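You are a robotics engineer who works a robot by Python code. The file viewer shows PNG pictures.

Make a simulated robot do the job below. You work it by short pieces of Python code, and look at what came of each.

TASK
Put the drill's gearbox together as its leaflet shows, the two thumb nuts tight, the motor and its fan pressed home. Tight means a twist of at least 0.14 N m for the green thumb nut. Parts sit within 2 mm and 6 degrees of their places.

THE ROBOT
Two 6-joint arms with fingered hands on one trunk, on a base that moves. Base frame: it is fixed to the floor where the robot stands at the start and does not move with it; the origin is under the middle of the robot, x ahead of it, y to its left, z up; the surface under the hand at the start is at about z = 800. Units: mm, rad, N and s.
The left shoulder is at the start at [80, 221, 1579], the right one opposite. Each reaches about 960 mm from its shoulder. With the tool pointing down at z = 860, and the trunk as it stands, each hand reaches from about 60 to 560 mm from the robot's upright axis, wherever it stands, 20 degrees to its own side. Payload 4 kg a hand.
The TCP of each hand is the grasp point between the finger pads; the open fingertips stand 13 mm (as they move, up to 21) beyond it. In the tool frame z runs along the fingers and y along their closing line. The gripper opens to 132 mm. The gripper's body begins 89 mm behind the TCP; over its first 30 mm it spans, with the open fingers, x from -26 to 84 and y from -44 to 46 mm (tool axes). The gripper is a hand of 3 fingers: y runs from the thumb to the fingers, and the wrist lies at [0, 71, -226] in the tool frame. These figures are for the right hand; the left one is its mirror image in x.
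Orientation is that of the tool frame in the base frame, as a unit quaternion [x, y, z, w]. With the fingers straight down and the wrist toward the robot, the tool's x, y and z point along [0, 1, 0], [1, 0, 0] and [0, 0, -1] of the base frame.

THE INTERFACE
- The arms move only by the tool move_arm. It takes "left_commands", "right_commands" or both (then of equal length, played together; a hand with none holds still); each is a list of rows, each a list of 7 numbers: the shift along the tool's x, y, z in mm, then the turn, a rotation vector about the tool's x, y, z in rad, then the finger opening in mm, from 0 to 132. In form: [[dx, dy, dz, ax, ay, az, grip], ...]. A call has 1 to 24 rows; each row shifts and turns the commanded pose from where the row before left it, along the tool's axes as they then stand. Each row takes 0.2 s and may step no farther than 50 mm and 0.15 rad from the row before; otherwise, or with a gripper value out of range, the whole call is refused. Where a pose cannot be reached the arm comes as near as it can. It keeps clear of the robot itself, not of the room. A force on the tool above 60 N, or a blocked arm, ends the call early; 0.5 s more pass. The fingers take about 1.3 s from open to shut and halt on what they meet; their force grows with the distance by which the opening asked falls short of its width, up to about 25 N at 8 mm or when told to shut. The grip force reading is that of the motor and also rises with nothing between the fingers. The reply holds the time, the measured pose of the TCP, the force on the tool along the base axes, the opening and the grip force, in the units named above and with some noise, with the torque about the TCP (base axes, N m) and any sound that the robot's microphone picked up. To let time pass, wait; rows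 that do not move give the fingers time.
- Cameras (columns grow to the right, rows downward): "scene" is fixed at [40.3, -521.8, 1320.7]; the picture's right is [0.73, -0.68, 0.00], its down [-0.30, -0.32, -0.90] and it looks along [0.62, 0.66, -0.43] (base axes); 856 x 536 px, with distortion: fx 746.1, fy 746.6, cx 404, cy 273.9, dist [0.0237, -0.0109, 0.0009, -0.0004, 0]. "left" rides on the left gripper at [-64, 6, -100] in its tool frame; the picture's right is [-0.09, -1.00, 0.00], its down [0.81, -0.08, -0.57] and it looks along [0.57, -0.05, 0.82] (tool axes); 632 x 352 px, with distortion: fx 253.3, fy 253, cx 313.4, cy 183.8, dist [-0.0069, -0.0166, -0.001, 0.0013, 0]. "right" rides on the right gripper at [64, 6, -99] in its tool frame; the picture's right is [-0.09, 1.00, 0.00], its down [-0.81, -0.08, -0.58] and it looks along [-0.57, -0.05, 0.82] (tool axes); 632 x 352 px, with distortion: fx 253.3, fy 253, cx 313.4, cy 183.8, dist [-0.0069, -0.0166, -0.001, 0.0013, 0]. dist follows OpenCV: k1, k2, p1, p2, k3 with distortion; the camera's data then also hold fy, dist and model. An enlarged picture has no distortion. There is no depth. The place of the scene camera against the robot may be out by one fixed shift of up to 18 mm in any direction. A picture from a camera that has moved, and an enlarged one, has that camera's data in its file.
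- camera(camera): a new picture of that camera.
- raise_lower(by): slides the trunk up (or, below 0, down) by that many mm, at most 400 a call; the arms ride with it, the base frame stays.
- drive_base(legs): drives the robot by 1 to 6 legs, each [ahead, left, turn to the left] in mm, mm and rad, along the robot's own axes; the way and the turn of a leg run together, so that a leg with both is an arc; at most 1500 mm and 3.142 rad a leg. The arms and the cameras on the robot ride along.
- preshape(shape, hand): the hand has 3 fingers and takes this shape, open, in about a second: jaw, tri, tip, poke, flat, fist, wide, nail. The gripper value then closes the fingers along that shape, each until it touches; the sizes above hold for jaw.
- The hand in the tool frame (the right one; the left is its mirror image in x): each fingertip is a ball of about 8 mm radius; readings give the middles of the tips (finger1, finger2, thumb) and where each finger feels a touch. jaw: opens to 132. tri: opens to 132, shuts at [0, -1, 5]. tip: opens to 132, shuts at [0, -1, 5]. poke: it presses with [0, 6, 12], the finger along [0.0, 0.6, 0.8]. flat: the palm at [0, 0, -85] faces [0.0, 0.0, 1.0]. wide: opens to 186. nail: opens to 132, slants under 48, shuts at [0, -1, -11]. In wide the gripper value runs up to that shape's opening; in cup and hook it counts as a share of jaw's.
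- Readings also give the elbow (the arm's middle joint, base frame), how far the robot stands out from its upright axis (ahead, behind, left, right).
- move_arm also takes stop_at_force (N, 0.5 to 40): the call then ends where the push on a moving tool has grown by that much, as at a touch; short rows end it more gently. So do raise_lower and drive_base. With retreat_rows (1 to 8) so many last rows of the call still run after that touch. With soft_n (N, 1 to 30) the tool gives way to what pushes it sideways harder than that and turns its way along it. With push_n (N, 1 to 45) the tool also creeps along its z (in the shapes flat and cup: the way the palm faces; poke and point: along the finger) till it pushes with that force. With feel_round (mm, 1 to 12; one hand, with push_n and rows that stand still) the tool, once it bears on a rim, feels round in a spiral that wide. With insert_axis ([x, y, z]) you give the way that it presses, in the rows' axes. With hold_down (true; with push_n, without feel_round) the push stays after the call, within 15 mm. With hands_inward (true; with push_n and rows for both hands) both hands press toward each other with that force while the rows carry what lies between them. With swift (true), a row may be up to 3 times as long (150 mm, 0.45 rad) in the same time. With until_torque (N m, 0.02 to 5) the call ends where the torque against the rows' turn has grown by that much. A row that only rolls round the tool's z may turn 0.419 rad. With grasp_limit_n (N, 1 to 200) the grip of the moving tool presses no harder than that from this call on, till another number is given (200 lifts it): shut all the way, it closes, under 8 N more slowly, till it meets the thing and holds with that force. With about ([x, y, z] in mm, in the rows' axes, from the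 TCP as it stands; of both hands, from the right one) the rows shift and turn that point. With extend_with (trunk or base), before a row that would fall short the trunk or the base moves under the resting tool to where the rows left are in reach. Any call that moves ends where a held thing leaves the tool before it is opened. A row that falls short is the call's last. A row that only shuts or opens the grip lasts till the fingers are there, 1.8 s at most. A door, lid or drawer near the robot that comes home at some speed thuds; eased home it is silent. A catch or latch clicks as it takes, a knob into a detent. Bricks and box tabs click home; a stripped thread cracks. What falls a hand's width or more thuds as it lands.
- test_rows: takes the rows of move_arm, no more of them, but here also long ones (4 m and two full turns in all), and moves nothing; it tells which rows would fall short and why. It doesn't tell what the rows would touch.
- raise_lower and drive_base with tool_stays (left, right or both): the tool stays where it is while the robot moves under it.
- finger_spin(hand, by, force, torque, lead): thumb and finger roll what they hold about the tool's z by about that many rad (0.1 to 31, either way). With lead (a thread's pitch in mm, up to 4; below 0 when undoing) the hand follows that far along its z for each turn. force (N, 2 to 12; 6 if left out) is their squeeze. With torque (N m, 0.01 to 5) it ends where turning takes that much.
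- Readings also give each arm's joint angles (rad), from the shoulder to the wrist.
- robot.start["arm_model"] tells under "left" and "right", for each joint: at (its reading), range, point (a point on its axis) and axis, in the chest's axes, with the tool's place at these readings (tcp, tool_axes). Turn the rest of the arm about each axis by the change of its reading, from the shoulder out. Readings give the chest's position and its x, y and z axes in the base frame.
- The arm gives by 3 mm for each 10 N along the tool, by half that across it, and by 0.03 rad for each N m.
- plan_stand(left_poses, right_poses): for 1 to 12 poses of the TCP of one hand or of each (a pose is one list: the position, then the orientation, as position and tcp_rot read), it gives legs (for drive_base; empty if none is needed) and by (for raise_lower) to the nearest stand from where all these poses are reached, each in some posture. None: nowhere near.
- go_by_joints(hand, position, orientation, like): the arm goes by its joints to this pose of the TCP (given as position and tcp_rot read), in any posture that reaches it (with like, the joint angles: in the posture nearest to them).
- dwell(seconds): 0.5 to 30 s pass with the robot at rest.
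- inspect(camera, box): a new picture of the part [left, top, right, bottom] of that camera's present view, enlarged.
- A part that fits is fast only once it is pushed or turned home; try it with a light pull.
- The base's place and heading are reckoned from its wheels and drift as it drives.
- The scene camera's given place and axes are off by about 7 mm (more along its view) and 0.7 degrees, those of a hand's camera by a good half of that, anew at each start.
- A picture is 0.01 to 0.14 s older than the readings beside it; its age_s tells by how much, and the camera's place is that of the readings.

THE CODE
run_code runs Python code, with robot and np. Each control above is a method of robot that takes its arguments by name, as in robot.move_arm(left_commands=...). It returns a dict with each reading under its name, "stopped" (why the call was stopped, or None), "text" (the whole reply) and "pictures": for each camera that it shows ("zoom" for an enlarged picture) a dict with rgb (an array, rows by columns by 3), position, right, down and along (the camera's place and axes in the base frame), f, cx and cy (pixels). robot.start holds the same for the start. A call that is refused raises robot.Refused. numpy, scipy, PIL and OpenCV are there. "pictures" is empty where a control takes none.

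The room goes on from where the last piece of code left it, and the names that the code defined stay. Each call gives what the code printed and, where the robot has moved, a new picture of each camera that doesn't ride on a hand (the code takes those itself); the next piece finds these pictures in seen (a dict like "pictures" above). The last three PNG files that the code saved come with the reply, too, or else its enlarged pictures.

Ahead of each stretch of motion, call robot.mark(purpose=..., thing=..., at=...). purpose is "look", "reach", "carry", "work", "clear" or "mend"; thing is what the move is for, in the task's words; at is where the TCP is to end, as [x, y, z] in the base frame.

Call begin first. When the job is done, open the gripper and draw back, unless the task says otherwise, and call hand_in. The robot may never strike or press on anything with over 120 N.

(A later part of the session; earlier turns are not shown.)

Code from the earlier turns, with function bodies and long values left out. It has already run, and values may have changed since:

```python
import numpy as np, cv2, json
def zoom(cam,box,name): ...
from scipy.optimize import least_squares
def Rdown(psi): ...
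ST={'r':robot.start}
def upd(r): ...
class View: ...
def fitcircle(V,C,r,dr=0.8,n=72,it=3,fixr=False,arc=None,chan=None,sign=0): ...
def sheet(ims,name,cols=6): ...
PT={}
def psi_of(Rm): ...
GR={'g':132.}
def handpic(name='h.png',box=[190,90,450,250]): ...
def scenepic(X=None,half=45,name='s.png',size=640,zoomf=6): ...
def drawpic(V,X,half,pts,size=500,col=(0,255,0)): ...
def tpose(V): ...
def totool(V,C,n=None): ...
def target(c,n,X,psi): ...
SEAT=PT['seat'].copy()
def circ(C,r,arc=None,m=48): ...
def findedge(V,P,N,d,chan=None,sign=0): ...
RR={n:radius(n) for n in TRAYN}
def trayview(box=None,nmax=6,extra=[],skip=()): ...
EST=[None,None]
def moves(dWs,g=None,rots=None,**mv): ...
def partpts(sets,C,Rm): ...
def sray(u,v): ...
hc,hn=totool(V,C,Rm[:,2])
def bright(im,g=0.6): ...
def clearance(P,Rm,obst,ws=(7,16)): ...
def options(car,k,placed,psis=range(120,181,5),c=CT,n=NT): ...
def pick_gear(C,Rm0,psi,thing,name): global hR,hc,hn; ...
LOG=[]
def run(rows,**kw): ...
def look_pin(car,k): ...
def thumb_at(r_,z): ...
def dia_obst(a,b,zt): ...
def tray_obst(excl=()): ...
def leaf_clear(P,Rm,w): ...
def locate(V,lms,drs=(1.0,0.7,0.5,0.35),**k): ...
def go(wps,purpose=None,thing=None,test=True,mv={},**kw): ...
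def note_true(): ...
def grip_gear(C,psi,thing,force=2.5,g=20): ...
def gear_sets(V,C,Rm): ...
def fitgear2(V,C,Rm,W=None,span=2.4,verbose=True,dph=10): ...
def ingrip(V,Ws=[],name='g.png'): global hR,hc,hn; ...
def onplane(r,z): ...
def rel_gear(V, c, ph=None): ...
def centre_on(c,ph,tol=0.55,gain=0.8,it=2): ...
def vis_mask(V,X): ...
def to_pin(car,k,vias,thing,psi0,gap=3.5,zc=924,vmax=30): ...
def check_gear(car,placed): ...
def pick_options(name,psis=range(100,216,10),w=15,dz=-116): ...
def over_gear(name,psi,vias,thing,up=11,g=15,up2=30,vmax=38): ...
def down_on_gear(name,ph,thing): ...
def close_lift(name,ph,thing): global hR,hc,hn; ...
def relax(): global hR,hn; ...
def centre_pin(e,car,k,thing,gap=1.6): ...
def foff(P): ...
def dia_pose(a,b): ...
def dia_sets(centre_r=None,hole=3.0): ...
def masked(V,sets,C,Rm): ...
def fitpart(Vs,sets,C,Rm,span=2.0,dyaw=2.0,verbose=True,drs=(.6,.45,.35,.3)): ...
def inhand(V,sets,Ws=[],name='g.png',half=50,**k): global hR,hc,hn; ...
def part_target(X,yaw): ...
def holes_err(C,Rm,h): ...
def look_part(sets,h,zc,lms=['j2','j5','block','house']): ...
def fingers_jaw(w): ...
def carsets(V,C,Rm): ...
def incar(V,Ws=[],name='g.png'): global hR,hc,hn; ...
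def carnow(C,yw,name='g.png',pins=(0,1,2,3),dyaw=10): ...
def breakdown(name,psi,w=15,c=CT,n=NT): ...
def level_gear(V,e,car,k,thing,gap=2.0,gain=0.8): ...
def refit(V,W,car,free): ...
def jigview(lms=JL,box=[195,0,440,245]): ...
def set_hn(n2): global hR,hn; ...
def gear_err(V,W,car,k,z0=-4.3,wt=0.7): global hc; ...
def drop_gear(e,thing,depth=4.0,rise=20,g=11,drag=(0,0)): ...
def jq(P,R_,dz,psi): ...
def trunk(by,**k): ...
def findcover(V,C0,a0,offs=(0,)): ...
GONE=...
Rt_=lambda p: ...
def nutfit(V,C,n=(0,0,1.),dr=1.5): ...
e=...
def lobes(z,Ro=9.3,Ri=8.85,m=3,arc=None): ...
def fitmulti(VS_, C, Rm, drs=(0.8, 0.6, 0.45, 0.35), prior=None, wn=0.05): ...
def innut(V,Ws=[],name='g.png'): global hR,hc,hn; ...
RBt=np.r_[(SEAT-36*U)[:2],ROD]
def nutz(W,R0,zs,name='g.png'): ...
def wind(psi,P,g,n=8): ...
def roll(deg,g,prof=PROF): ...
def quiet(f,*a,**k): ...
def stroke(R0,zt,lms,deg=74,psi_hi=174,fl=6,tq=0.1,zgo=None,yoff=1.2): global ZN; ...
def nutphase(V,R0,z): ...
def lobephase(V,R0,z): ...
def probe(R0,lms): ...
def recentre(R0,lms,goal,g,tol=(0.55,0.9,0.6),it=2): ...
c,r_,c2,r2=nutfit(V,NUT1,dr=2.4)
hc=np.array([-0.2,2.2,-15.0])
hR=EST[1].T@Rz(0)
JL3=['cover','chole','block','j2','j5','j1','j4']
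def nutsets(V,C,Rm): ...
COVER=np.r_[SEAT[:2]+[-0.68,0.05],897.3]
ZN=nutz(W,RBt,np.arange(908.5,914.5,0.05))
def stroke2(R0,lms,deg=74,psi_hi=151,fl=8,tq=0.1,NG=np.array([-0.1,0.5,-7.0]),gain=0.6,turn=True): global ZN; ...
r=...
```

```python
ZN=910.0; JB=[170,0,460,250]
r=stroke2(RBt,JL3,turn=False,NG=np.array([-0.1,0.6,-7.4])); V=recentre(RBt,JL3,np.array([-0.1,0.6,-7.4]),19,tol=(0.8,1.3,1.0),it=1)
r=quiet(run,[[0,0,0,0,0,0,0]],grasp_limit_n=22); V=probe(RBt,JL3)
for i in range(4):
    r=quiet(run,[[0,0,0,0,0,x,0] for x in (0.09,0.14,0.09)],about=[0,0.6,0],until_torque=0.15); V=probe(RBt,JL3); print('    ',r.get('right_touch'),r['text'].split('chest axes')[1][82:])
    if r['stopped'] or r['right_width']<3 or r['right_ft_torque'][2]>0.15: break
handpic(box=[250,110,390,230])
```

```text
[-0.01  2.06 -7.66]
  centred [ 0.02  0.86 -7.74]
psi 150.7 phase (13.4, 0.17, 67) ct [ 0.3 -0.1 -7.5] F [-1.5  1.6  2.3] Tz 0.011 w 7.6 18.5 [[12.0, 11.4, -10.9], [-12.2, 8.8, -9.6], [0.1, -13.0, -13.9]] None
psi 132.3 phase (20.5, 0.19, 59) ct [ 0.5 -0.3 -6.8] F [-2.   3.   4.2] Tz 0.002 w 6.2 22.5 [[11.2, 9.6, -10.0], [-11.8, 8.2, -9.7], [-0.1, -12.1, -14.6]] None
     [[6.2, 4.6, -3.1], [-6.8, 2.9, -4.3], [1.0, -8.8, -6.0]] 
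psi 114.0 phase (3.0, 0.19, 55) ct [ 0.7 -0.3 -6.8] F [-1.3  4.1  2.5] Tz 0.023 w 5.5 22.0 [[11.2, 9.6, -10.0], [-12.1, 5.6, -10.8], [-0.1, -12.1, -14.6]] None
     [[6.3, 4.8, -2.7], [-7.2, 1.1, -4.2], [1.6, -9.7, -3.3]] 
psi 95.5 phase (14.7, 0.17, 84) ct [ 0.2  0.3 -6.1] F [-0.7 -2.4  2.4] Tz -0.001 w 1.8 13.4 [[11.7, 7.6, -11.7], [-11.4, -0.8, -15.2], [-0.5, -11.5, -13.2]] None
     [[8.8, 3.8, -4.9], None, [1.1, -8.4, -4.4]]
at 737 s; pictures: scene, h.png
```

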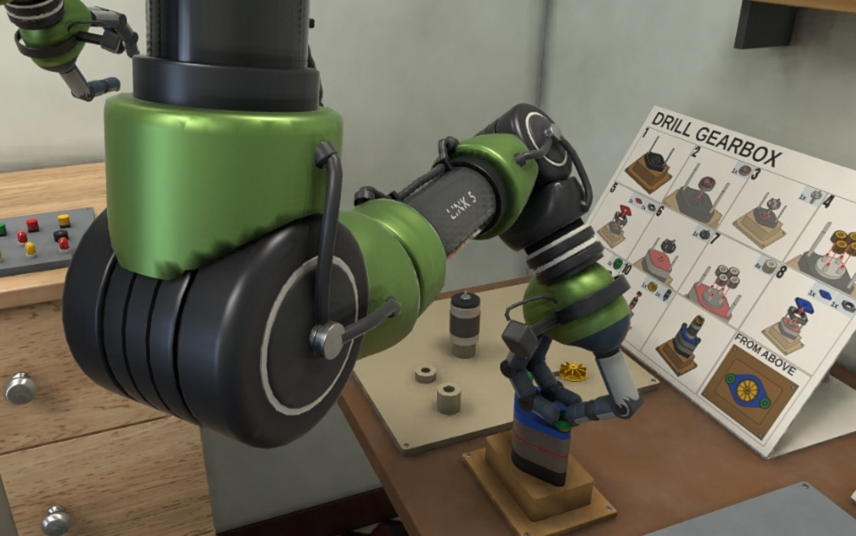

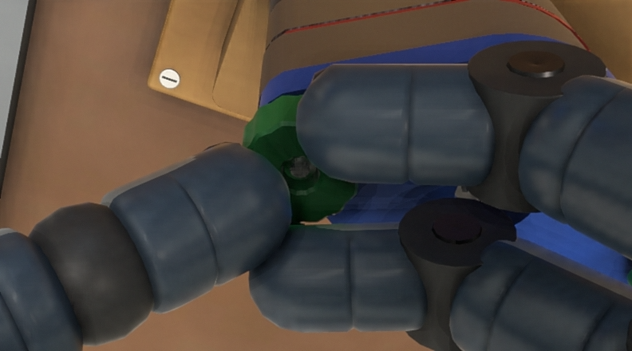

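```python
NG=np.array([-0.4,0.8,-7.2])
r=stroke2(RBt,JL3,turn=False,NG=NG); V=recentre(RBt,JL3,NG,19,tol=(0.55,1.3,1.0),it=2)
W=scenepic(RBt+[0,0,-3],20); ZN=nutz(W,RBt,np.arange(909.3,910.6,0.05))
r=quiet(run,[[0,0,0,0,0,0,0]],grasp_limit_n=15); V=probe(RBt,JL3)
for i in range(4):
    r=quiet(run,[[0,0,0,0,0,x,0] for x in (0.09,0.14,0.09)],about=[-0.3,0.8,0],until_torque=0.15); V=probe(RBt,JL3); print('    ',r.get('right_touch'),r['text'].split('chest axes')[1][82:])
    if r['stopped'] or r['right_width']<4 or r['right_ft_torque'][2]>0.125: break
handpic(box=[250,110,390,230])
```

```text
[-0.62  0.43 -7.41]
  centred [-0.63  0.44 -7.42]
  nut top 910.10 phase 17 score 2.15
psi 151.0 phase (18.0, 0.13, 64) ct [-0.7  0.6 -7.1] F [0.6 0.3 0.6] Tz -0.049 w 6.8 14.4 [[12.4, 10.0, -11.0], [-12.2, 10.9, -10.0], [0.1, -10.6, -14.0]] None
psi 132.9 phase (0.6, 0.17, 78) ct [-0.8  0.3 -6.8] F [ 2.4 -1.1  1.8] Tz 0.062 w 6.6 15.3 [[12.1, 9.4, -10.7], [-12.2, 10.9, -10.0], [0.3, -12.0, -14.1]] None
     [[6.6, 3.5, -4.1], [-6.8, 5.1, -3.0], [-0.5, -9.3, -6.2]] 
psi 114.4 phase (9.4, 0.18, 91) ct [-0.8  0.5 -6.8] F [ 1.6 -0.4  4.5] Tz 0.042 w 5.6 14.8 [[12.1, 9.4, -10.7], [-12.2, 10.9, -10.0], [0.3, -12.2, -12.5]] None
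     [[7.4, 4.3, -4.2], [-7.1, 6.4, -2.9], [-0.9, -8.6, -5.7]] 
psi 96.5 phase (19.1, 0.19, 91) ct [-1.   0.4 -6.3] F [ 4.9 -0.3  4.1] Tz 0.113 w 5.1 14.7 [[12.1, 9.4, -10.7], [-12.2, 10.9, -10.0], [0.3, -12.2, -12.5]] None
     [[6.7, 3.5, -3.6], [-6.9, 6.0, -2.5], [0.0, -8.9, -6.4]] 
psi 78.1 phase (4.8, 0.2, 82) ct [-1.4  0.4 -6. ] F [ 3.  -0.3  6.7] Tz 0.081 w 4.7 15.1 [[11.4, 7.7, -10.9], [-12.2, 10.9, -10.0], [-0.6, -10.9, -13.0]] None
     [[7.4, 3.0, -3.6], [-7.2, 6.4, -3.5], [-0.6, -9.0, -6.5]]
at 745 s; pictures: scene, s.png, g.png, h.png
```

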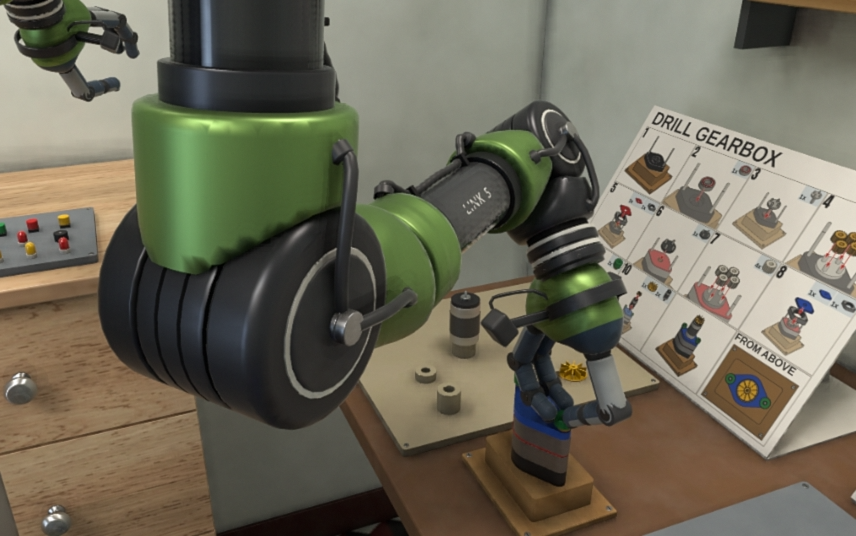

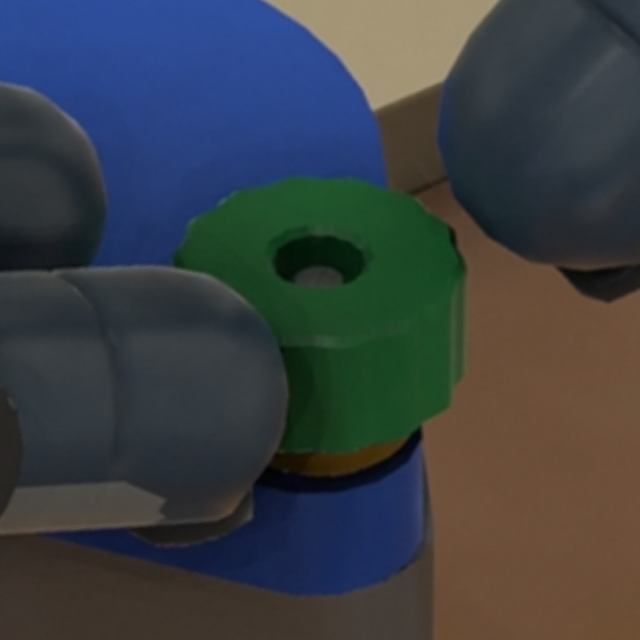

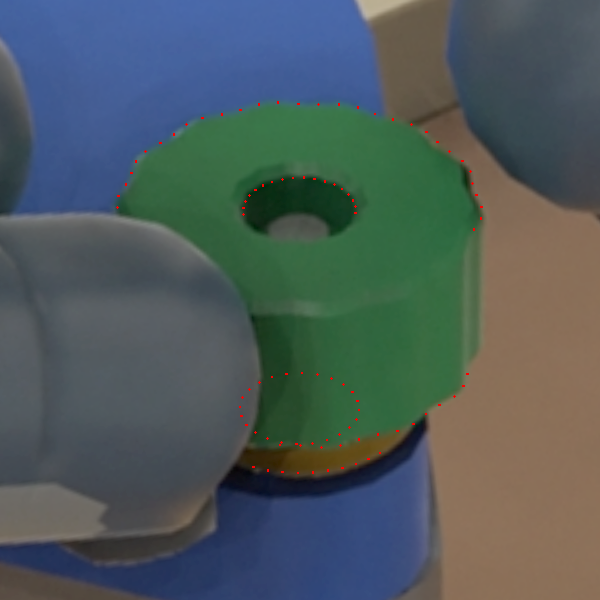

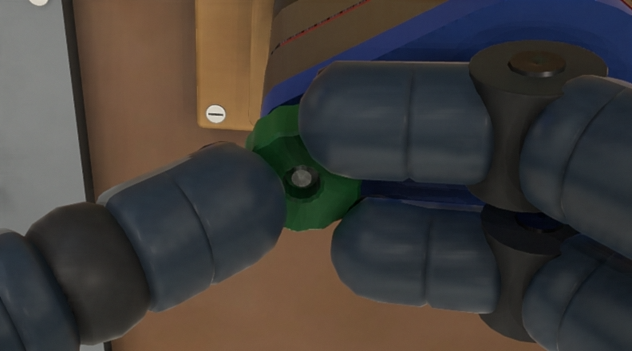

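```python
print(ST['r']['clock'],len(LOG),GR,EST[0],psi_of(EST[1]),ZN)
V=probe(RBt,JL3); W=scenepic(RBt+[0,0,-3],22)
```

```text
745.2 271 {'g': 0} [ 516.17 -216.75  904.11] 78.05378065447967 910.0999999999992
psi 78.1 phase (4.9, 0.2, 82) ct [-1.4  0.4 -6. ] F [ 3.  -0.3  6.7] Tz 0.081 w 4.7 15.1 [[11.4, 7.7, -10.9], [-12.2, 10.9, -10.0], [-0.6, -10.9, -13.0]] None
at 745 s; pictures: s.png
```

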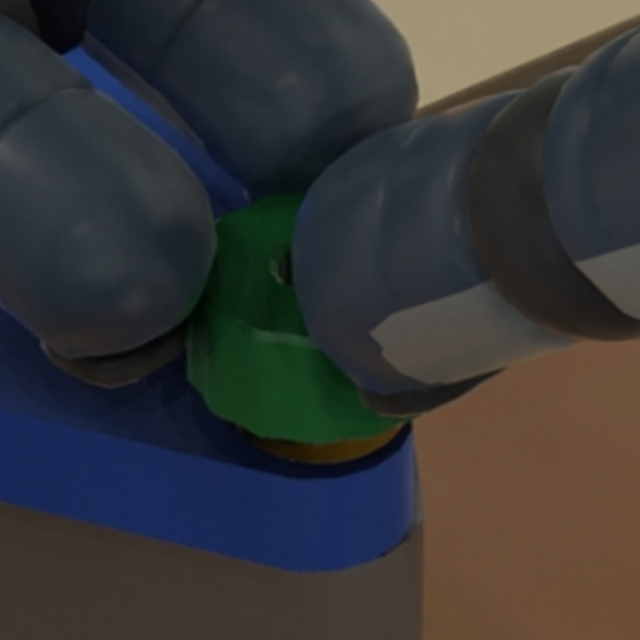

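```python
ZN=910.0; NG=np.array([-0.2,1.0,-6.7])
robot.mark(purpose='work',thing='green thumb nut',at=[float(x) for x in np.r_[RBt[:2],903.3]])
r=stroke2(RBt,JL3,turn=False,NG=NG); V=recentre(RBt,JL3,NG,19,tol=(0.55,1.1,0.8),it=2); print(lobephase(V,RBt,ZN))
r=quiet(run,[[0,0,0,0,0,0,0]],grasp_limit_n=25); V=probe(RBt,JL3); print('    ',r.get('right_touch'))
for i in range(7):
    r=quiet(run,[[0,0,0,0,0,0.075,0]]*2,about=[-0.2,0.8,0]); V=probe(RBt,JL3); print('    ',r.get('right_touch'),r['text'].split('chest axes')[1][82:])
    if r['stopped'] or r['right_width']<4 or r['right_ft_torque'][2]>0.205: break
handpic(box=[250,110,390,230])
```

```text
[-0.07  0.66 -8.85]
  centred [-1.    1.   -6.58]
(5.9, 0.18, 120)
psi 150.7 phase (6.0, 0.16, 101) ct [-1.1  0.6 -6.3] F [-1.4  1.1  1.8] Tz 0.028 w 7.1 6.2 [[12.2, 9.6, -9.8], [-12.0, 11.4, -11.4], [0.3, -13.3, -12.4]] None
     [[7.0, 4.3, -3.6], [-6.5, 6.5, -3.9], [0.0, -7.6, -7.6]]
psi 142.3 phase (4.8, 0.18, 87) ct [-1.5  0.6 -5.6] F [-0.8 -2.7  0.6] Tz 0.100 w 5.9 10.8 [[11.3, 8.3, -10.7], [-11.6, 11.8, -10.6], [0.0, -11.1, -13.1]] None
     [[7.0, 3.5, -2.6], [-7.3, 7.0, -2.8], [1.0, -9.0, -5.0]] 
psi 133.7 phase (23.0, 0.17, 98) ct [-1.6  0.4 -5.6] F [-0.8 -2.4  1. ] Tz 0.081 w 5.5 19.2 [[11.3, 8.3, -10.7], [-11.6, 11.8, -10.6], [-0.2, -13.1, -14.7]] None
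     [[6.4, 2.1, -3.1], [-7.1, 6.8, -2.7], [0.1, -8.8, -5.5]] 
psi 125.4 phase (14.4, 0.19, 86) ct [-1.6  0.5 -5.6] F [ 0.3 -2.2  1.8] Tz 0.133 w 5.4 25.2 [[11.3, 8.3, -10.7], [-11.6, 11.8, -10.6], [-0.5, -11.3, -13.7]] None
     [[6.8, 1.7, -3.5], [-6.0, 6.2, -3.3], [0.0, -8.9, -4.2]] 
psi 116.8 phase (7.0, 0.18, 84) ct [-1.5  0.5 -5.7] F [ 0.6 -3.9  1.5] Tz 0.125 w 5.4 25.1 [[11.3, 8.3, -10.7], [-11.6, 11.8, -10.6], [-0.5, -11.3, -13.7]] None
     [[6.6, 1.2, -4.9], [-7.4, 6.4, -3.0], [0.2, -9.6, -3.5]] 
psi 108.1 phase (24.5, 0.18, 84) ct [-1.5  0.6 -5.8] F [-1.5 -1.4  2.1] Tz 0.180 w 5.4 24.6 [[11.3, 8.3, -10.7], [-11.6, 11.8, -10.6], [-0.5, -11.3, -13.7]] None
     [[7.1, 2.9, -4.2], [-7.5, 6.9, -2.7], [-0.1, -9.2, -3.5]] 
psi 99.3 phase (17.1, 0.2, 84) ct [-1.5  0.6 -5.8] F [ 0.9 -0.5  0.8] Tz 0.182 w 5.4 25.5 [[11.3, 8.3, -10.7], [-11.6, 11.8, -10.6], [-0.5, -11.3, -13.7]] None
     [[7.2, 2.0, -4.5], [-6.5, 7.2, -3.2], [0.2, -8.7, -4.4]] 
psi 91.1 phase (9.3, 0.18, 87) ct [-1.8  0.6 -5.6] F [-2.6 -0.9  1.6] Tz 0.190 w 5.2 24.8 [[11.6, 7.4, -11.0], [-11.6, 11.8, -10.6], [-0.5, -11.3, -13.7]] None
     [[7.1, 2.1, -4.0], [-7.0, 7.0, -2.7], [-0.3, -9.0, -4.2]]
at 757 s; pictures: scene, h.png
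```

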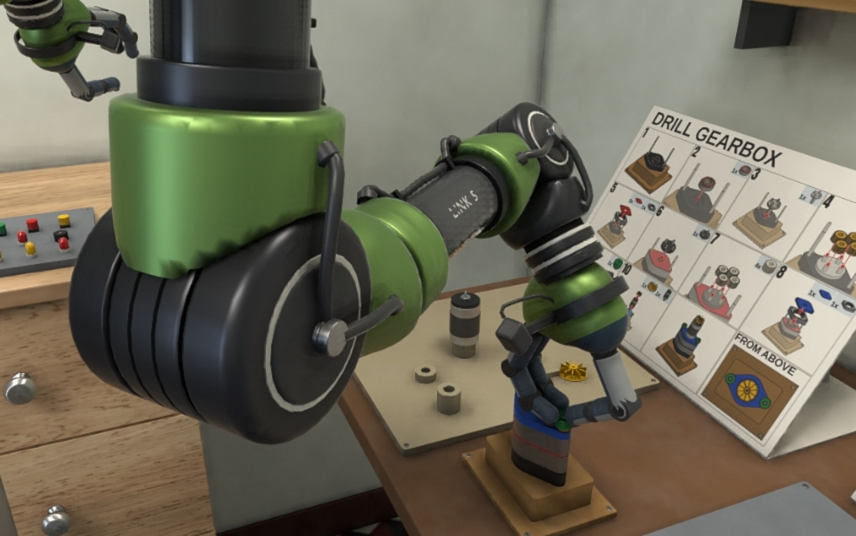

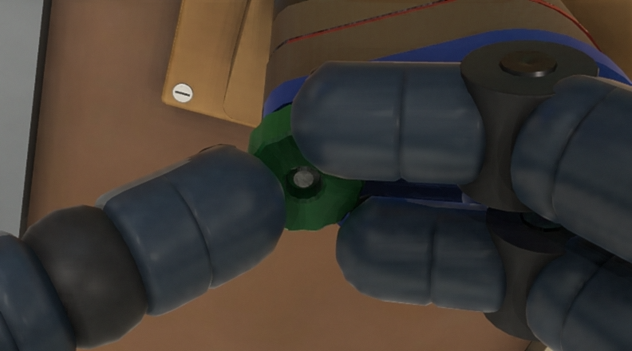

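```python
robot.mark(purpose='clear',thing='green thumb nut',at=[float(x) for x in [535,-190,950]])
r=quiet(run,[[0,0,0,0,0,0,22]])
r=go([(EST[0]+[1,1,20],Rdown(100),24),((540,-185,950),Rdown(135),30)],vmax=24,round_=10)
W=View('scene'); M0=np.r_[PT['mot'][:2],855.]; W.grab3(M0,22,dz=48); W.grab3(PT['fan'],20,dz=12)
def ringpts(c,prof): return np.concatenate([circ(np.r_[c[:2],z],r_,m=40)[0] for r_,z in prof])
sheet([bright(drawpic(W,M0,52,ringpts(M0,[(13.5,809),(18,830),(18,887),(1.6,898)]),700,col=(255,0,0)),0.7),bright(drawpic(W,PT['fan']-[0,0,5],20,ringpts(PT['fan'],[(16,809),(1.8,819.6)]),700,col=(255,0,0)),0.8)],'g.png')
zoom('scene',[595,255,735,385],'l.png')
```

```text
t 760.7 P [ 536.3 -187.3  949.5] psi 134.8 tilt [5. 4.] F [-0.1, -0.5, 0.9] T [-0.03, 0.04, -0.03] w 28.4 gf 0.0 stop: None
  tips [[12.0, 22.6, -11.5], [-11.6, 22.4, -10.0], [-0.4, -23.9, -12.4]]
  cam-pose [ 537.26 -187.56  949.94] psi 134.75 tilt [3.3 6.1]
at 761 s; pictures: scene, g.png, l.png
```

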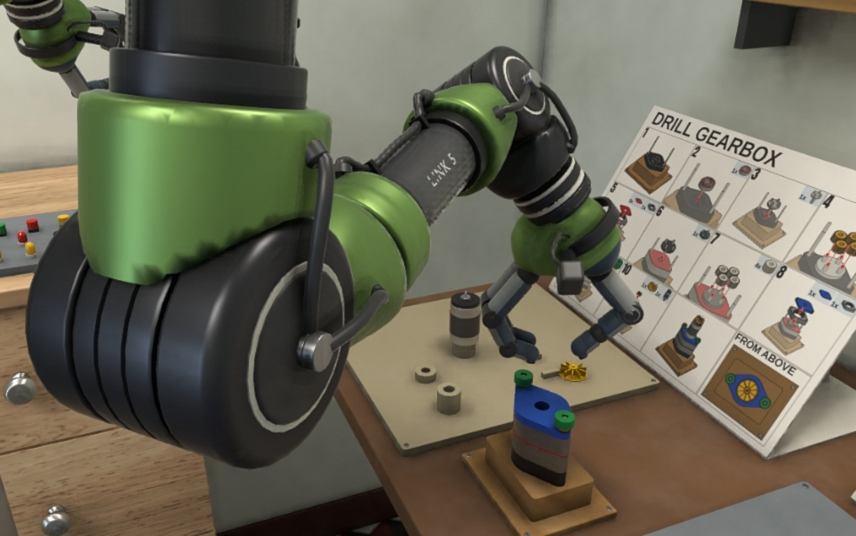

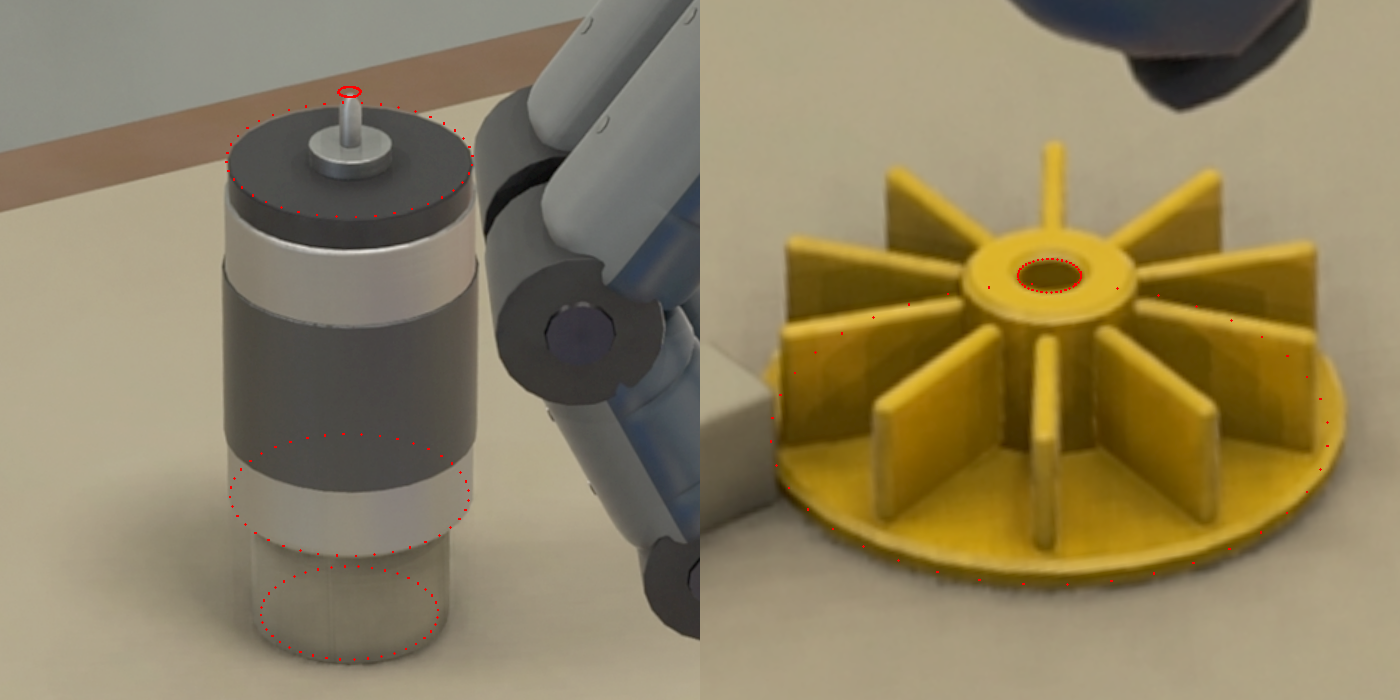

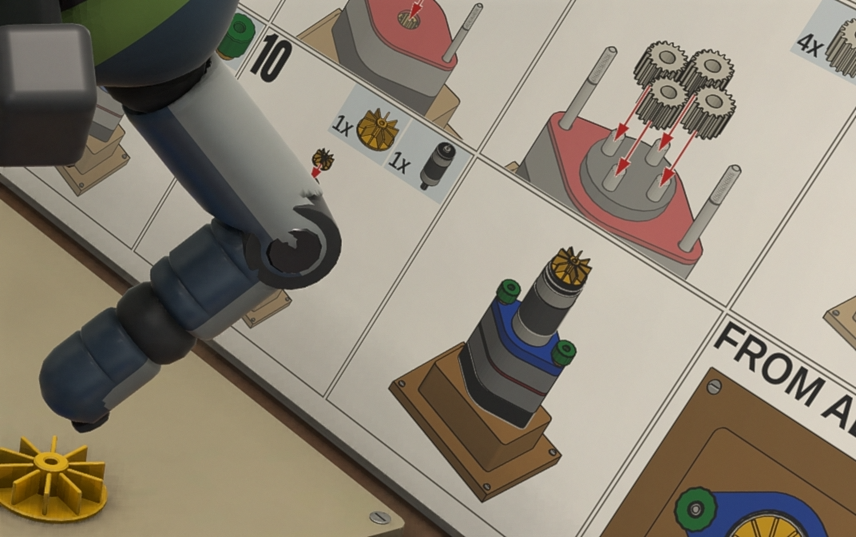

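```python
def zr(V,cxy,z,R_,arc,dr=0.9):
    o=V.pose()[0]; az=np.degrees(np.arctan2(cxy[1]-o[1],cxy[0]-o[0]))
    for d in (dr,0.6,0.4):
        P,N=circ(np.r_[cxy[:2],z],R_,arc=[(az+a,az+b) for a,b in arc]); E,w=findedge(V,P,N,d)
        def f(x):
            D=E-o; Q=o+D*((x[0]-o[2])/D[:,2])[:,None]; return w*(np.linalg.norm(Q[:,:2]-cxy[:2],axis=1)-x[1])
        s=least_squares(f,[z,R_],loss='cauchy',f_scale=0.1); z,R_=s.x
    return round(z,2),round(R_,2),round(float(np.median(np.abs(s.fun))),2)
mc=PT['mot']
print('cap top',zr(W,mc,886.4,17.7,[(0,360)]))
print('boss top',zr(W,mc,889.4,6.2,[(25,335)]))
print('body bottom',zr(W,mc,829.9,18.3,[(100,260)]))
print('sleeve top',zr(W,mc,869,18.7,[(100,260)]),'sleeve bottom',zr(W,mc,841,18.7,[(100,260)]))
print('cap bottom',zr(W,mc,881.5,17.8,[(100,260)]))
print('post bottom',zr(W,mc,809,14.7,[(100,260)]))
fc=PT['fan']; print('fan hub',zr(W,fc,819.4,4.9,[(0,360)]),'disc',zr(W,fc,810.2,16.6,[(100,240)]),fitcircle(W,fc,2.3,0.6))
sheet([bright(drawpic(W,np.r_[mc[:2],890],12,ringpts(mc,[(6.2,889.4),(1.5,897.3)]),600,col=(255,0,0)),0.7)],'g.png')
print(RR['mot'],RR['fan'])
```

```text
cap top (np.float64(886.5), np.float64(17.77), 0.1)
boss top (np.float64(889.55), np.float64(6.14), 0.06)
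body bottom (np.float64(830.15), np.float64(18.32), 0.07)
sleeve top (np.float64(868.68), np.float64(18.03), 0.12) sleeve bottom (np.float64(841.64), np.float64(18.9), 0.05)
cap bottom (np.float64(881.6), np.float64(17.73), 0.09)
post bottom (np.float64(809.05), np.float64(14.93), 0.09)
fan hub (np.float64(819.52), np.float64(5.09), 0.05) disc (np.float64(810.34), np.float64(16.9), 0.05) (array([711.08, -97.43, 819.61]), np.float64(1.7404304710305847), 0.06025126845821106)
5.9787513218469455 1.864808093381237
at 761 s; pictures: g.png
```

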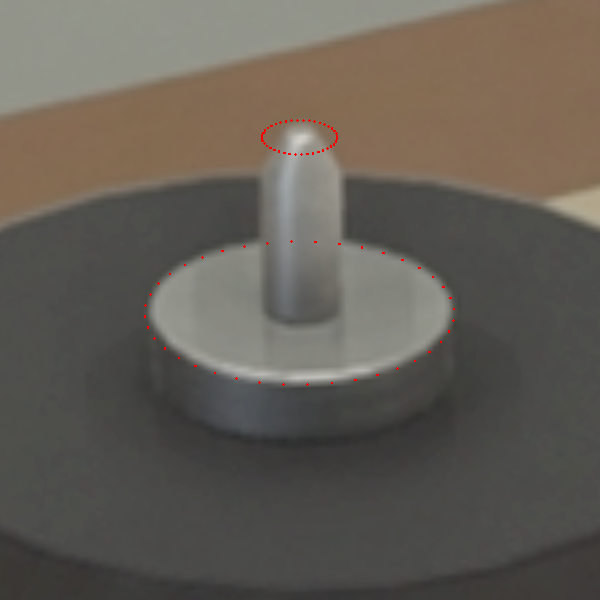

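```python
r=upd(robot.preshape(shape='jaw',hand='right')); GR['g']=132; fingers=fingers_jaw
MT=np.r_[PT['mot'][:2],886.6]; MC=np.array([-0.4,1.6,-6.8]); MN=np.array([0,0.02,-1]); MN/=np.linalg.norm(MN)
MOT=[circ((0,0,0),17.77,m=64)+(None,0),circ((0,0,2.95),6.14,m=32)+(None,0)]
Pg,Rg=target(MC,MN,MT,156)
r=go([((615,-35,955),Rg,60),(Pg+[0,-2,58],Rg,50),(Pg+[0,0,32],Rg,50)],'reach','motor',vmax=32,round_=16)
V=trayview([255,85,385,200],skip=['mot']); handpic(); W=View('scene'); W.grab3(np.r_[MT[:2],860],24,dz=42)
c,r_,e=fitcircle(V,MT,17.77,3.0); c,r_,e=fitcircle(V,c,17.77,0.8); c2=fitcircle(V,c+[0,0,2.95],6.14,0.8); print(c-MT,r_,e,c2,totool(V,c))
```

```text
t 765.0 P [650.3  28.  911.6] psi 155.9 tilt [ 7. 14.] F [0.2, 0.1, -0.7] T [-0.02, 0.01, -0.01] w 50.2 gf 0.1 stop: None
  tips [[12.3, 33.1, 4.7], [-12.5, 32.7, 4.5], [0.3, -33.5, 4.5]]
  cam-pose [652.3   25.98 911.37] psi 155.84 tilt [ 4.3 12.1]
  lm []
Traceback (most recent call last):
  File "code241", line 6, in <module>
    V=trayview([255,85,385,200],skip=['mot']); handpic(); W=View('scene'); W.grab3(np.r_[MT[:2],860],24,dz=42)
  File "code48", line 26, in trayview
    print('  lm',names); locate(V,[circ(PT[n],RR[n],m=32)+(None,0) for n in names]+extra,drs=(2.2,1.2,0.6,0.35))
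                         ~~~~~~^^^^^^^^^^^^^^^^^^^^^^^^^^^^^^^^^^^^^^^^^^^^^^^^^^^^^^^^^^^^^^^^^^^^^^^^^^^^^^^^^
  File "code82", line 5, in locate
    P=np.concatenate([l[0] for l in L]); N=np.concatenate([l[1] for l in L]); ok=intile(V,P); P,N=P[ok][::2],N[ok][::2]
ValueError: need at least one array to concatenate
at 765 s; pictures: scene, 5278_zoom.png, 5279_zoom.png, 5280_zoom.png
```

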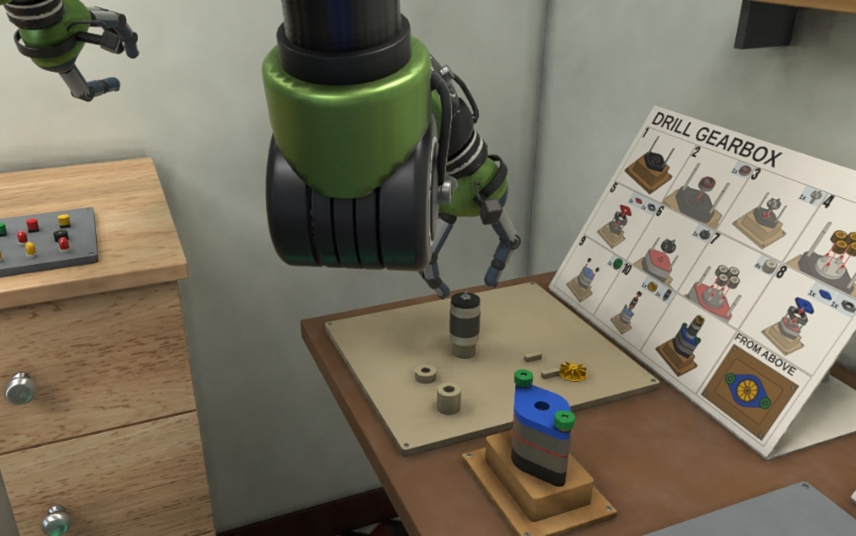

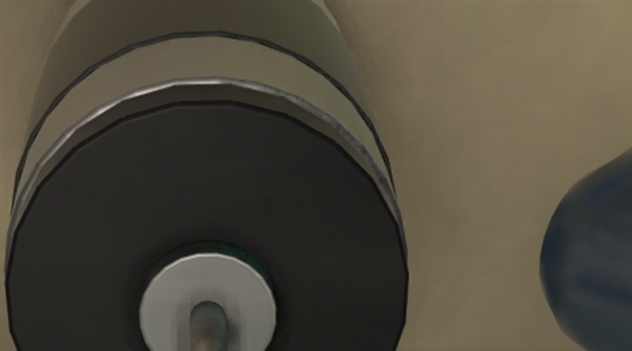

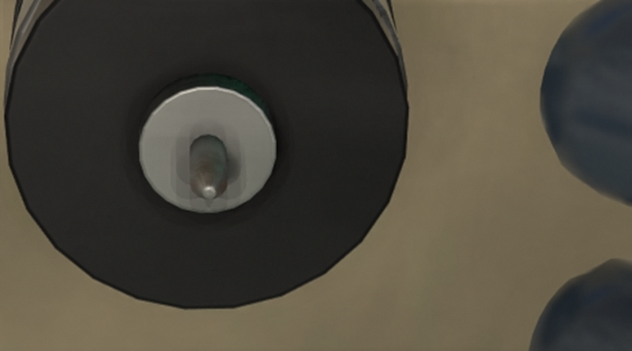

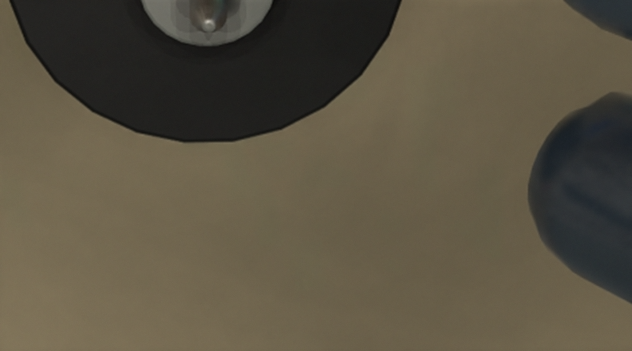

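```python
def motsets(V,C,Rm):
    o=Rm.T@(V.pose()[0]-C); t=o[:2]/np.linalg.norm(o[:2]); out=[]
    def part(r_,z,lo,hi,m=64):
        P,N=circ((0,0,z),r_,m=m); c=N[:,:2]@t; k=(c>=lo)&(c<=hi); out.append((P[k],N[k],None,0))
    part(17.75,0,-1,0.1); part(6.12,2.95,-1,1,32); part(18.3,-56.45,0.45,1); part(18.85,-44.95,0.45,1)
    return masked(V,out,C,Rm)
def onmotor(box=[250,60,385,250],name='g.png'):
    V=View('right').grab(box); c=fitcircle(V,MT+[0,0,2.95],6.12,3.2)[0]-[0,0,2.95]
    C,Rm,n1,n2=fitmulti([(V,motsets)],c,np.eye(3),wn=20); ct=totool(V,C); EST[:]=MT-tpose(V)[1]@ct,tpose(V)[1]
    print('  motor in tool',np.round(ct,2),'inl',n1,n2,'axis',np.round(Rm[:,2]*1000),'true',EST[0])
    bright(drawpic(V,C-[0,0,18],34,partpts(motsets(V,C,Rm),C,Rm),600),0.7).save(name); return V,ct
V,ct=onmotor([250,20,385,200])
```

```text
motor in tool [ 1.37  0.26 25.37] inl 91 112 axis [  -0.    6. 1000.] true [651.66  27.4  911.96]
at 765 s; pictures: g.png
```

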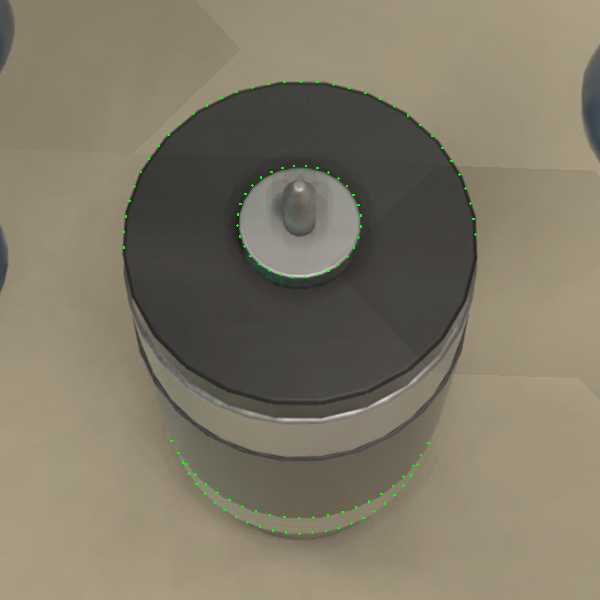

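```python
d=MT-(EST[0]+EST[1]@MC); print(d); robot.mark(purpose='reach',thing='motor',at=[float(x) for x in EST[0]+d])
r=moves([d*[.4,.4,.18],d*[.4,.4,.28],d*[.1,.1,.28],d*[0,0,.18],d*[0,0,.08]])
V,ct=onmotor([240,50,400,255])
```

```text
[  0.11  -2.02 -32.18]
t 766.3 P [647.6  25.4 879.6] psi 155.9 tilt [ 7. 14.] F [-0.6, -0.7, -0.2] T [-0.02, 0.01, 0.01] w 50.2 gf 0.0 stop: None
  tips [[12.3, 33.1, 4.7], [-12.5, 32.7, 4.5], [0.3, -33.5, 4.5]]
  cam-pose [649.29  24.98 879.59] psi 155.82 tilt [ 6.4 15.4]
  motor in tool [-1.6   0.04 -6.74] inl 91 112 axis [   3.    4. 1000.] true [649.83  24.94 879.86]
at 766 s; pictures: scene, g.png
```

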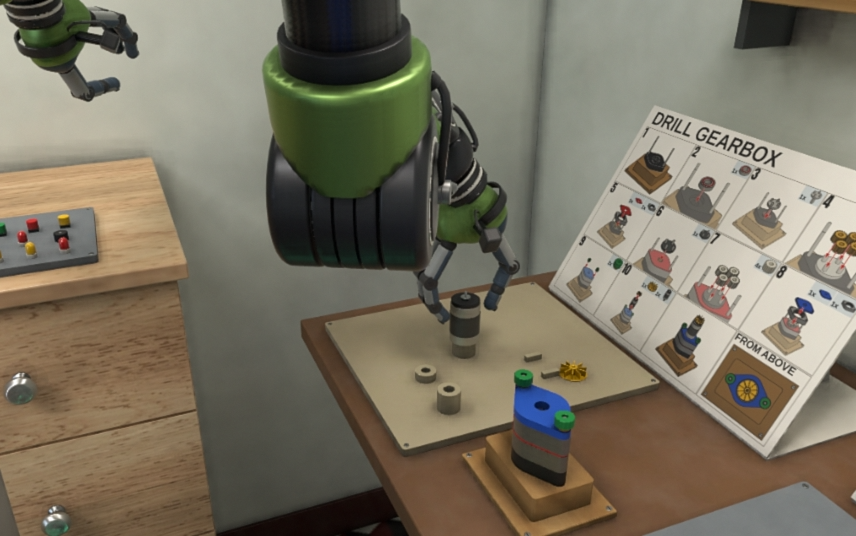

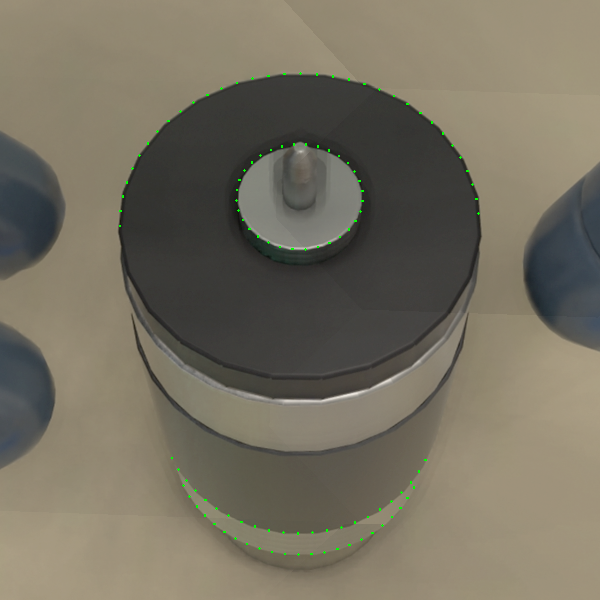

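```python
d=EST[1]@((ct-MC)*[0.8,0.8,0]); r=quiet(moves,[d*.6,d*.4])
r=run([[0,0,0,0,0,0,0]],grasp_limit_n=18); GONE.add('mot')
robot.mark(purpose='carry',thing='motor',at=[float(x) for x in EST[0]+[0,0,36]])
r=moves([(0,0,2),(0,0,4),(0,0,5),(0,0,5),(0,0,5),(0,0,5),(0,0,5),(0,0,5)],stop_at_force=10)
def inmotor(V,Ws=[],name='g.png'):
    global hc,hn,hR
    Pt,Rt=tpose(V); C0=Pt+Rt@hc; R0_=Rt@hR; c=fitcircle(V,C0+2.95*R0_[:,2],6.12,2.5)[0]-2.95*R0_[:,2]
    C,Rm,n1,n2=fitmulti([(X_,motsets) for X_ in [V]+Ws],c,R0_,drs=(1.4,.9,.6,.45,.35),wn=0.5); hc,hR=Rt.T@(C-Pt),Rt.T@Rm; hn=hR[:,2]
    print('  motor',np.round(C,2),'axis',np.round(Rm[:,2]*1000),'inl',n1,n2,'in hand',hc,np.round(hn*1000))
    sheet([bright(drawpic(X_,C-[0,0,20 if X_.cam=='right' else 38],36 if X_.cam=='right' else 50,partpts(motsets(X_,C,Rm),C,Rm),640),0.7) for X_ in [V]+Ws],name); return C,Rm
hc=MC.copy(); hR=EST[1].T@np.eye(3); V=View('right').grab([240,50,400,255]); C,Rm=inmotor(V)
W=scenepic(C-[0,0,62],26)
```

```text
t 768.3 P [649.5  24.6 880.6] psi 155.9 tilt [ 7. 14.] F [-0.1, -0.5, -0.1] T [0.02, 0.03, -0.01] w 30.0 gf 18.1 stop: None
  tips [[12.2, 22.2, 4.6], [-11.9, 23.3, 4.7], [0.4, -23.1, 2.4]]
  > right_mean force: [0.14, -0.03, 0.26]
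  > right_touch: [[7.6, 18.5, 5.2], [-8.8, 17.9, 4.8], [-0.9, -17.4, 4.3]]
  cam-pose [651.43  23.14 879.63] psi 155.87 tilt [ 6.7 14.5]
t 770.3 P [649.3  24.  917. ] psi 155.9 tilt [ 7. 14.] F [1.0, -0.2, -2.5] T [-0.01, 0.01, -0.01] w 30.1 gf 18.3 stop: None
  tips [[12.2, 22.2, 4.6], [-11.9, 23.3, 4.7], [0.1, -21.9, 2.9]]
  > right_touch: [[7.4, 18.3, 4.8], [-9.4, 17.6, 4.9], [-1.3, -17.7, 4.1]]
  cam-pose [650.24  24.37 916.8 ] psi 155.88 tilt [ 6.  14.3]
  motor [648.19  26.71 923.31] axis [ -21.   20. 1000.] inl 80 110 in hand [-1.29  2.93 -6.47] [  -9.   43. -999.]
at 770 s; pictures: scene, g.png, s.png
```

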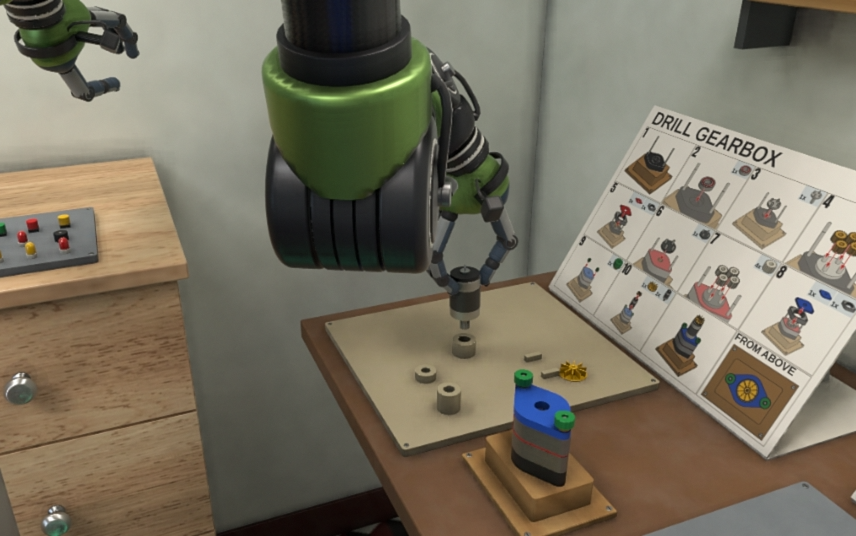

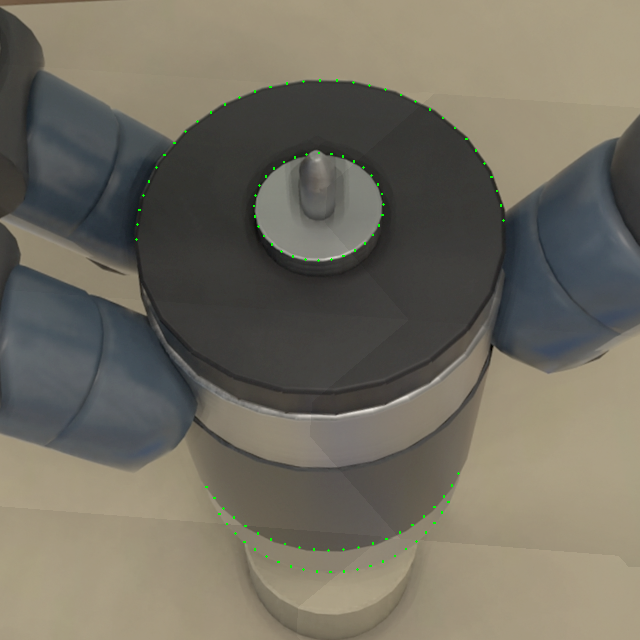

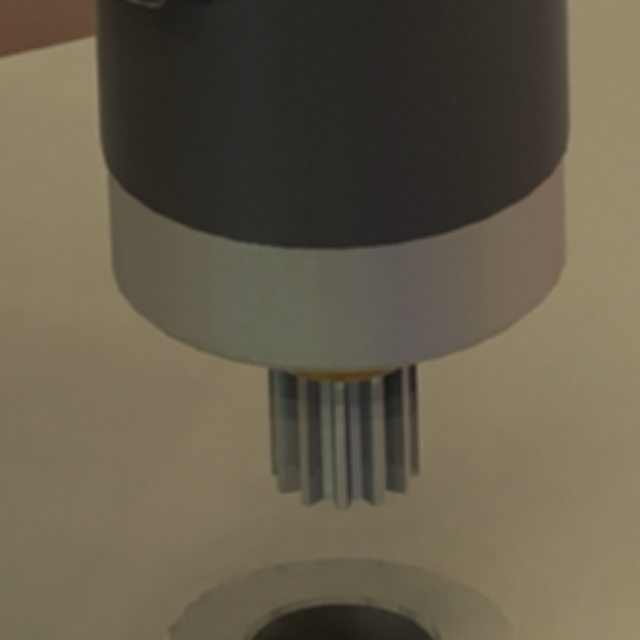

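```python
MSEAT=np.r_[COVER[:2],897.3+56.45]
Pg,Rg=target(hc,hn,MSEAT+[-2.5,0,20+8],154); print(Pg)
r=go([((640,0,958),EST[1],0),((575,-140,994),Rg,0),((Pg[0]+2,Pg[1]+2,992),Rg,0),(Pg,Rg,0)],'carry','motor',vmax=30,round_=16)
JM=['cover','chole','block','j2','j5','j1','j4']
def lookmotor():
    V=View('right').grab([215,0,420,250]); locate(V,JM); EST[:]=tpose(V); print('  true',EST[0]); W=View('scene'); W.grab3(np.r_[SEAT[:2],EST[0][2]-30],24,dz=50)
    C,Rm=inmotor(V,[W]); print('  body bottom vs hole',np.round(C-56.45*Rm[:,2]-COVER,2),'pinion tip',np.round(C-76.2*Rm[:,2]-COVER,2)); return V,W,C,Rm
handpic(box=[200,0,440,135]); V,W,C,Rm=lookmotor()
```

```text
[ 529.16 -185.22  975.15]
t 773.4 P [ 532.7 -185.3  974.7] psi 154.3 tilt [26. 38.] F [0.2, 0.1, -2.9] T [-0.02, -0.01, 0.01] w 30.1 gf 18.0 stop: None
  tips [[12.2, 22.2, 4.6], [-11.9, 23.3, 4.7], [0.2, -22.8, 3.2]]
  > right_touch: [[7.5, 18.0, 5.0], [-8.8, 17.6, 4.9], [-1.2, -17.1, 4.3]]
  cam-pose [ 533.65 -185.9   972.04] psi 154.22 tilt [26.8 37.7]
  locate dv [-0.47  1.13 -2.16  1.3   1.65 -0.96] inl [(26, 44), (1, 5), (38, 49), (16, 24), (0, 0), (0, 0), (14, 21)]
  true [ 532.95 -184.5   973.87]
  motor [ 531.   -182.5   980.83] axis [   2.   -1. 1000.] inl 169 224 in hand [-1.02  2.93 -6.83] [  -8.   43. -999.]
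  body bottom vs hole [ 1.07  0.53 27.08] pinion tip [1.03 0.55 7.33]
at 773 s; pictures: scene, h.png, g.png
```

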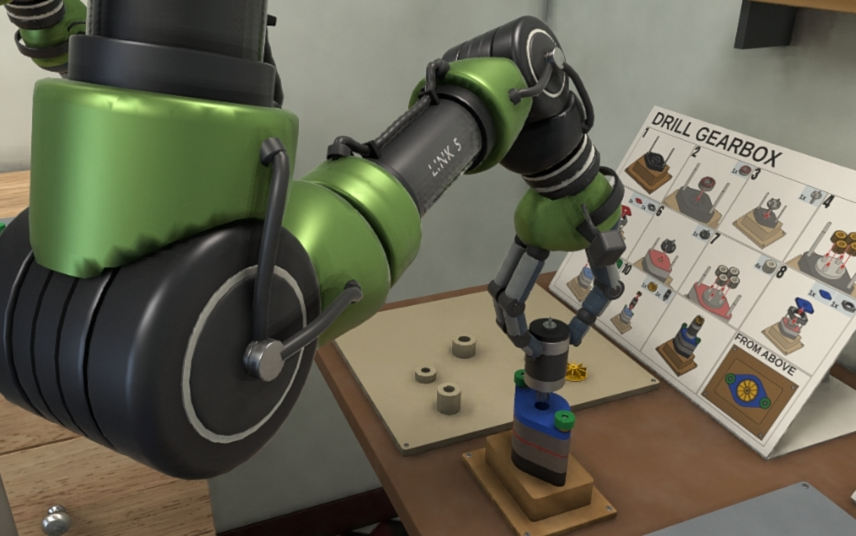

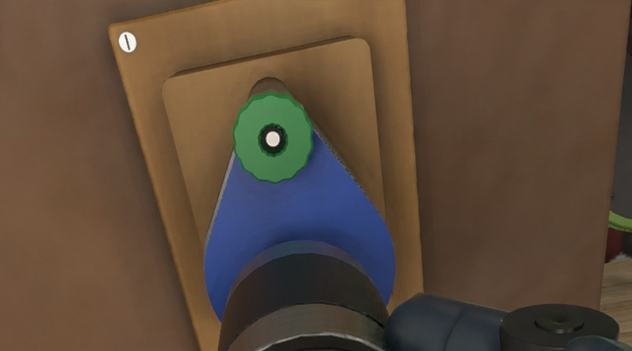

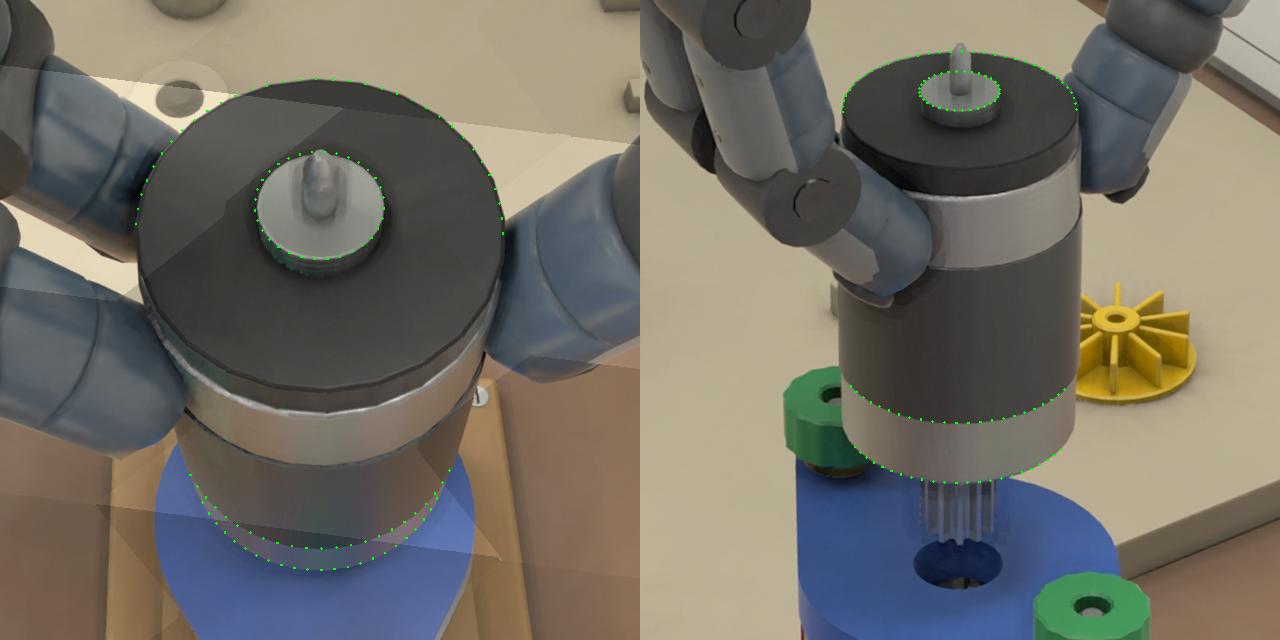

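```python
V,W,C,Rm=lookmotor(); scenepic(np.r_[SEAT[:2],925],75,'s.png',800)
```

```text
locate dv [-0.6   1.13 -2.19  1.3   1.61 -0.95] inl [(25, 44), (1, 4), (40, 49), (16, 24), (0, 0), (0, 0), (14, 22)]
  true [ 532.94 -184.51  973.85]
  motor [ 530.99 -182.52  980.84] axis [   2.   -2. 1000.] inl 164 222 in hand [-1.01  2.93 -6.85] [  -8.   42. -999.]
  body bottom vs hole [ 1.04  0.52 27.09] pinion tip [1.   0.55 7.34]
at 773 s; pictures: g.png, s.png
```

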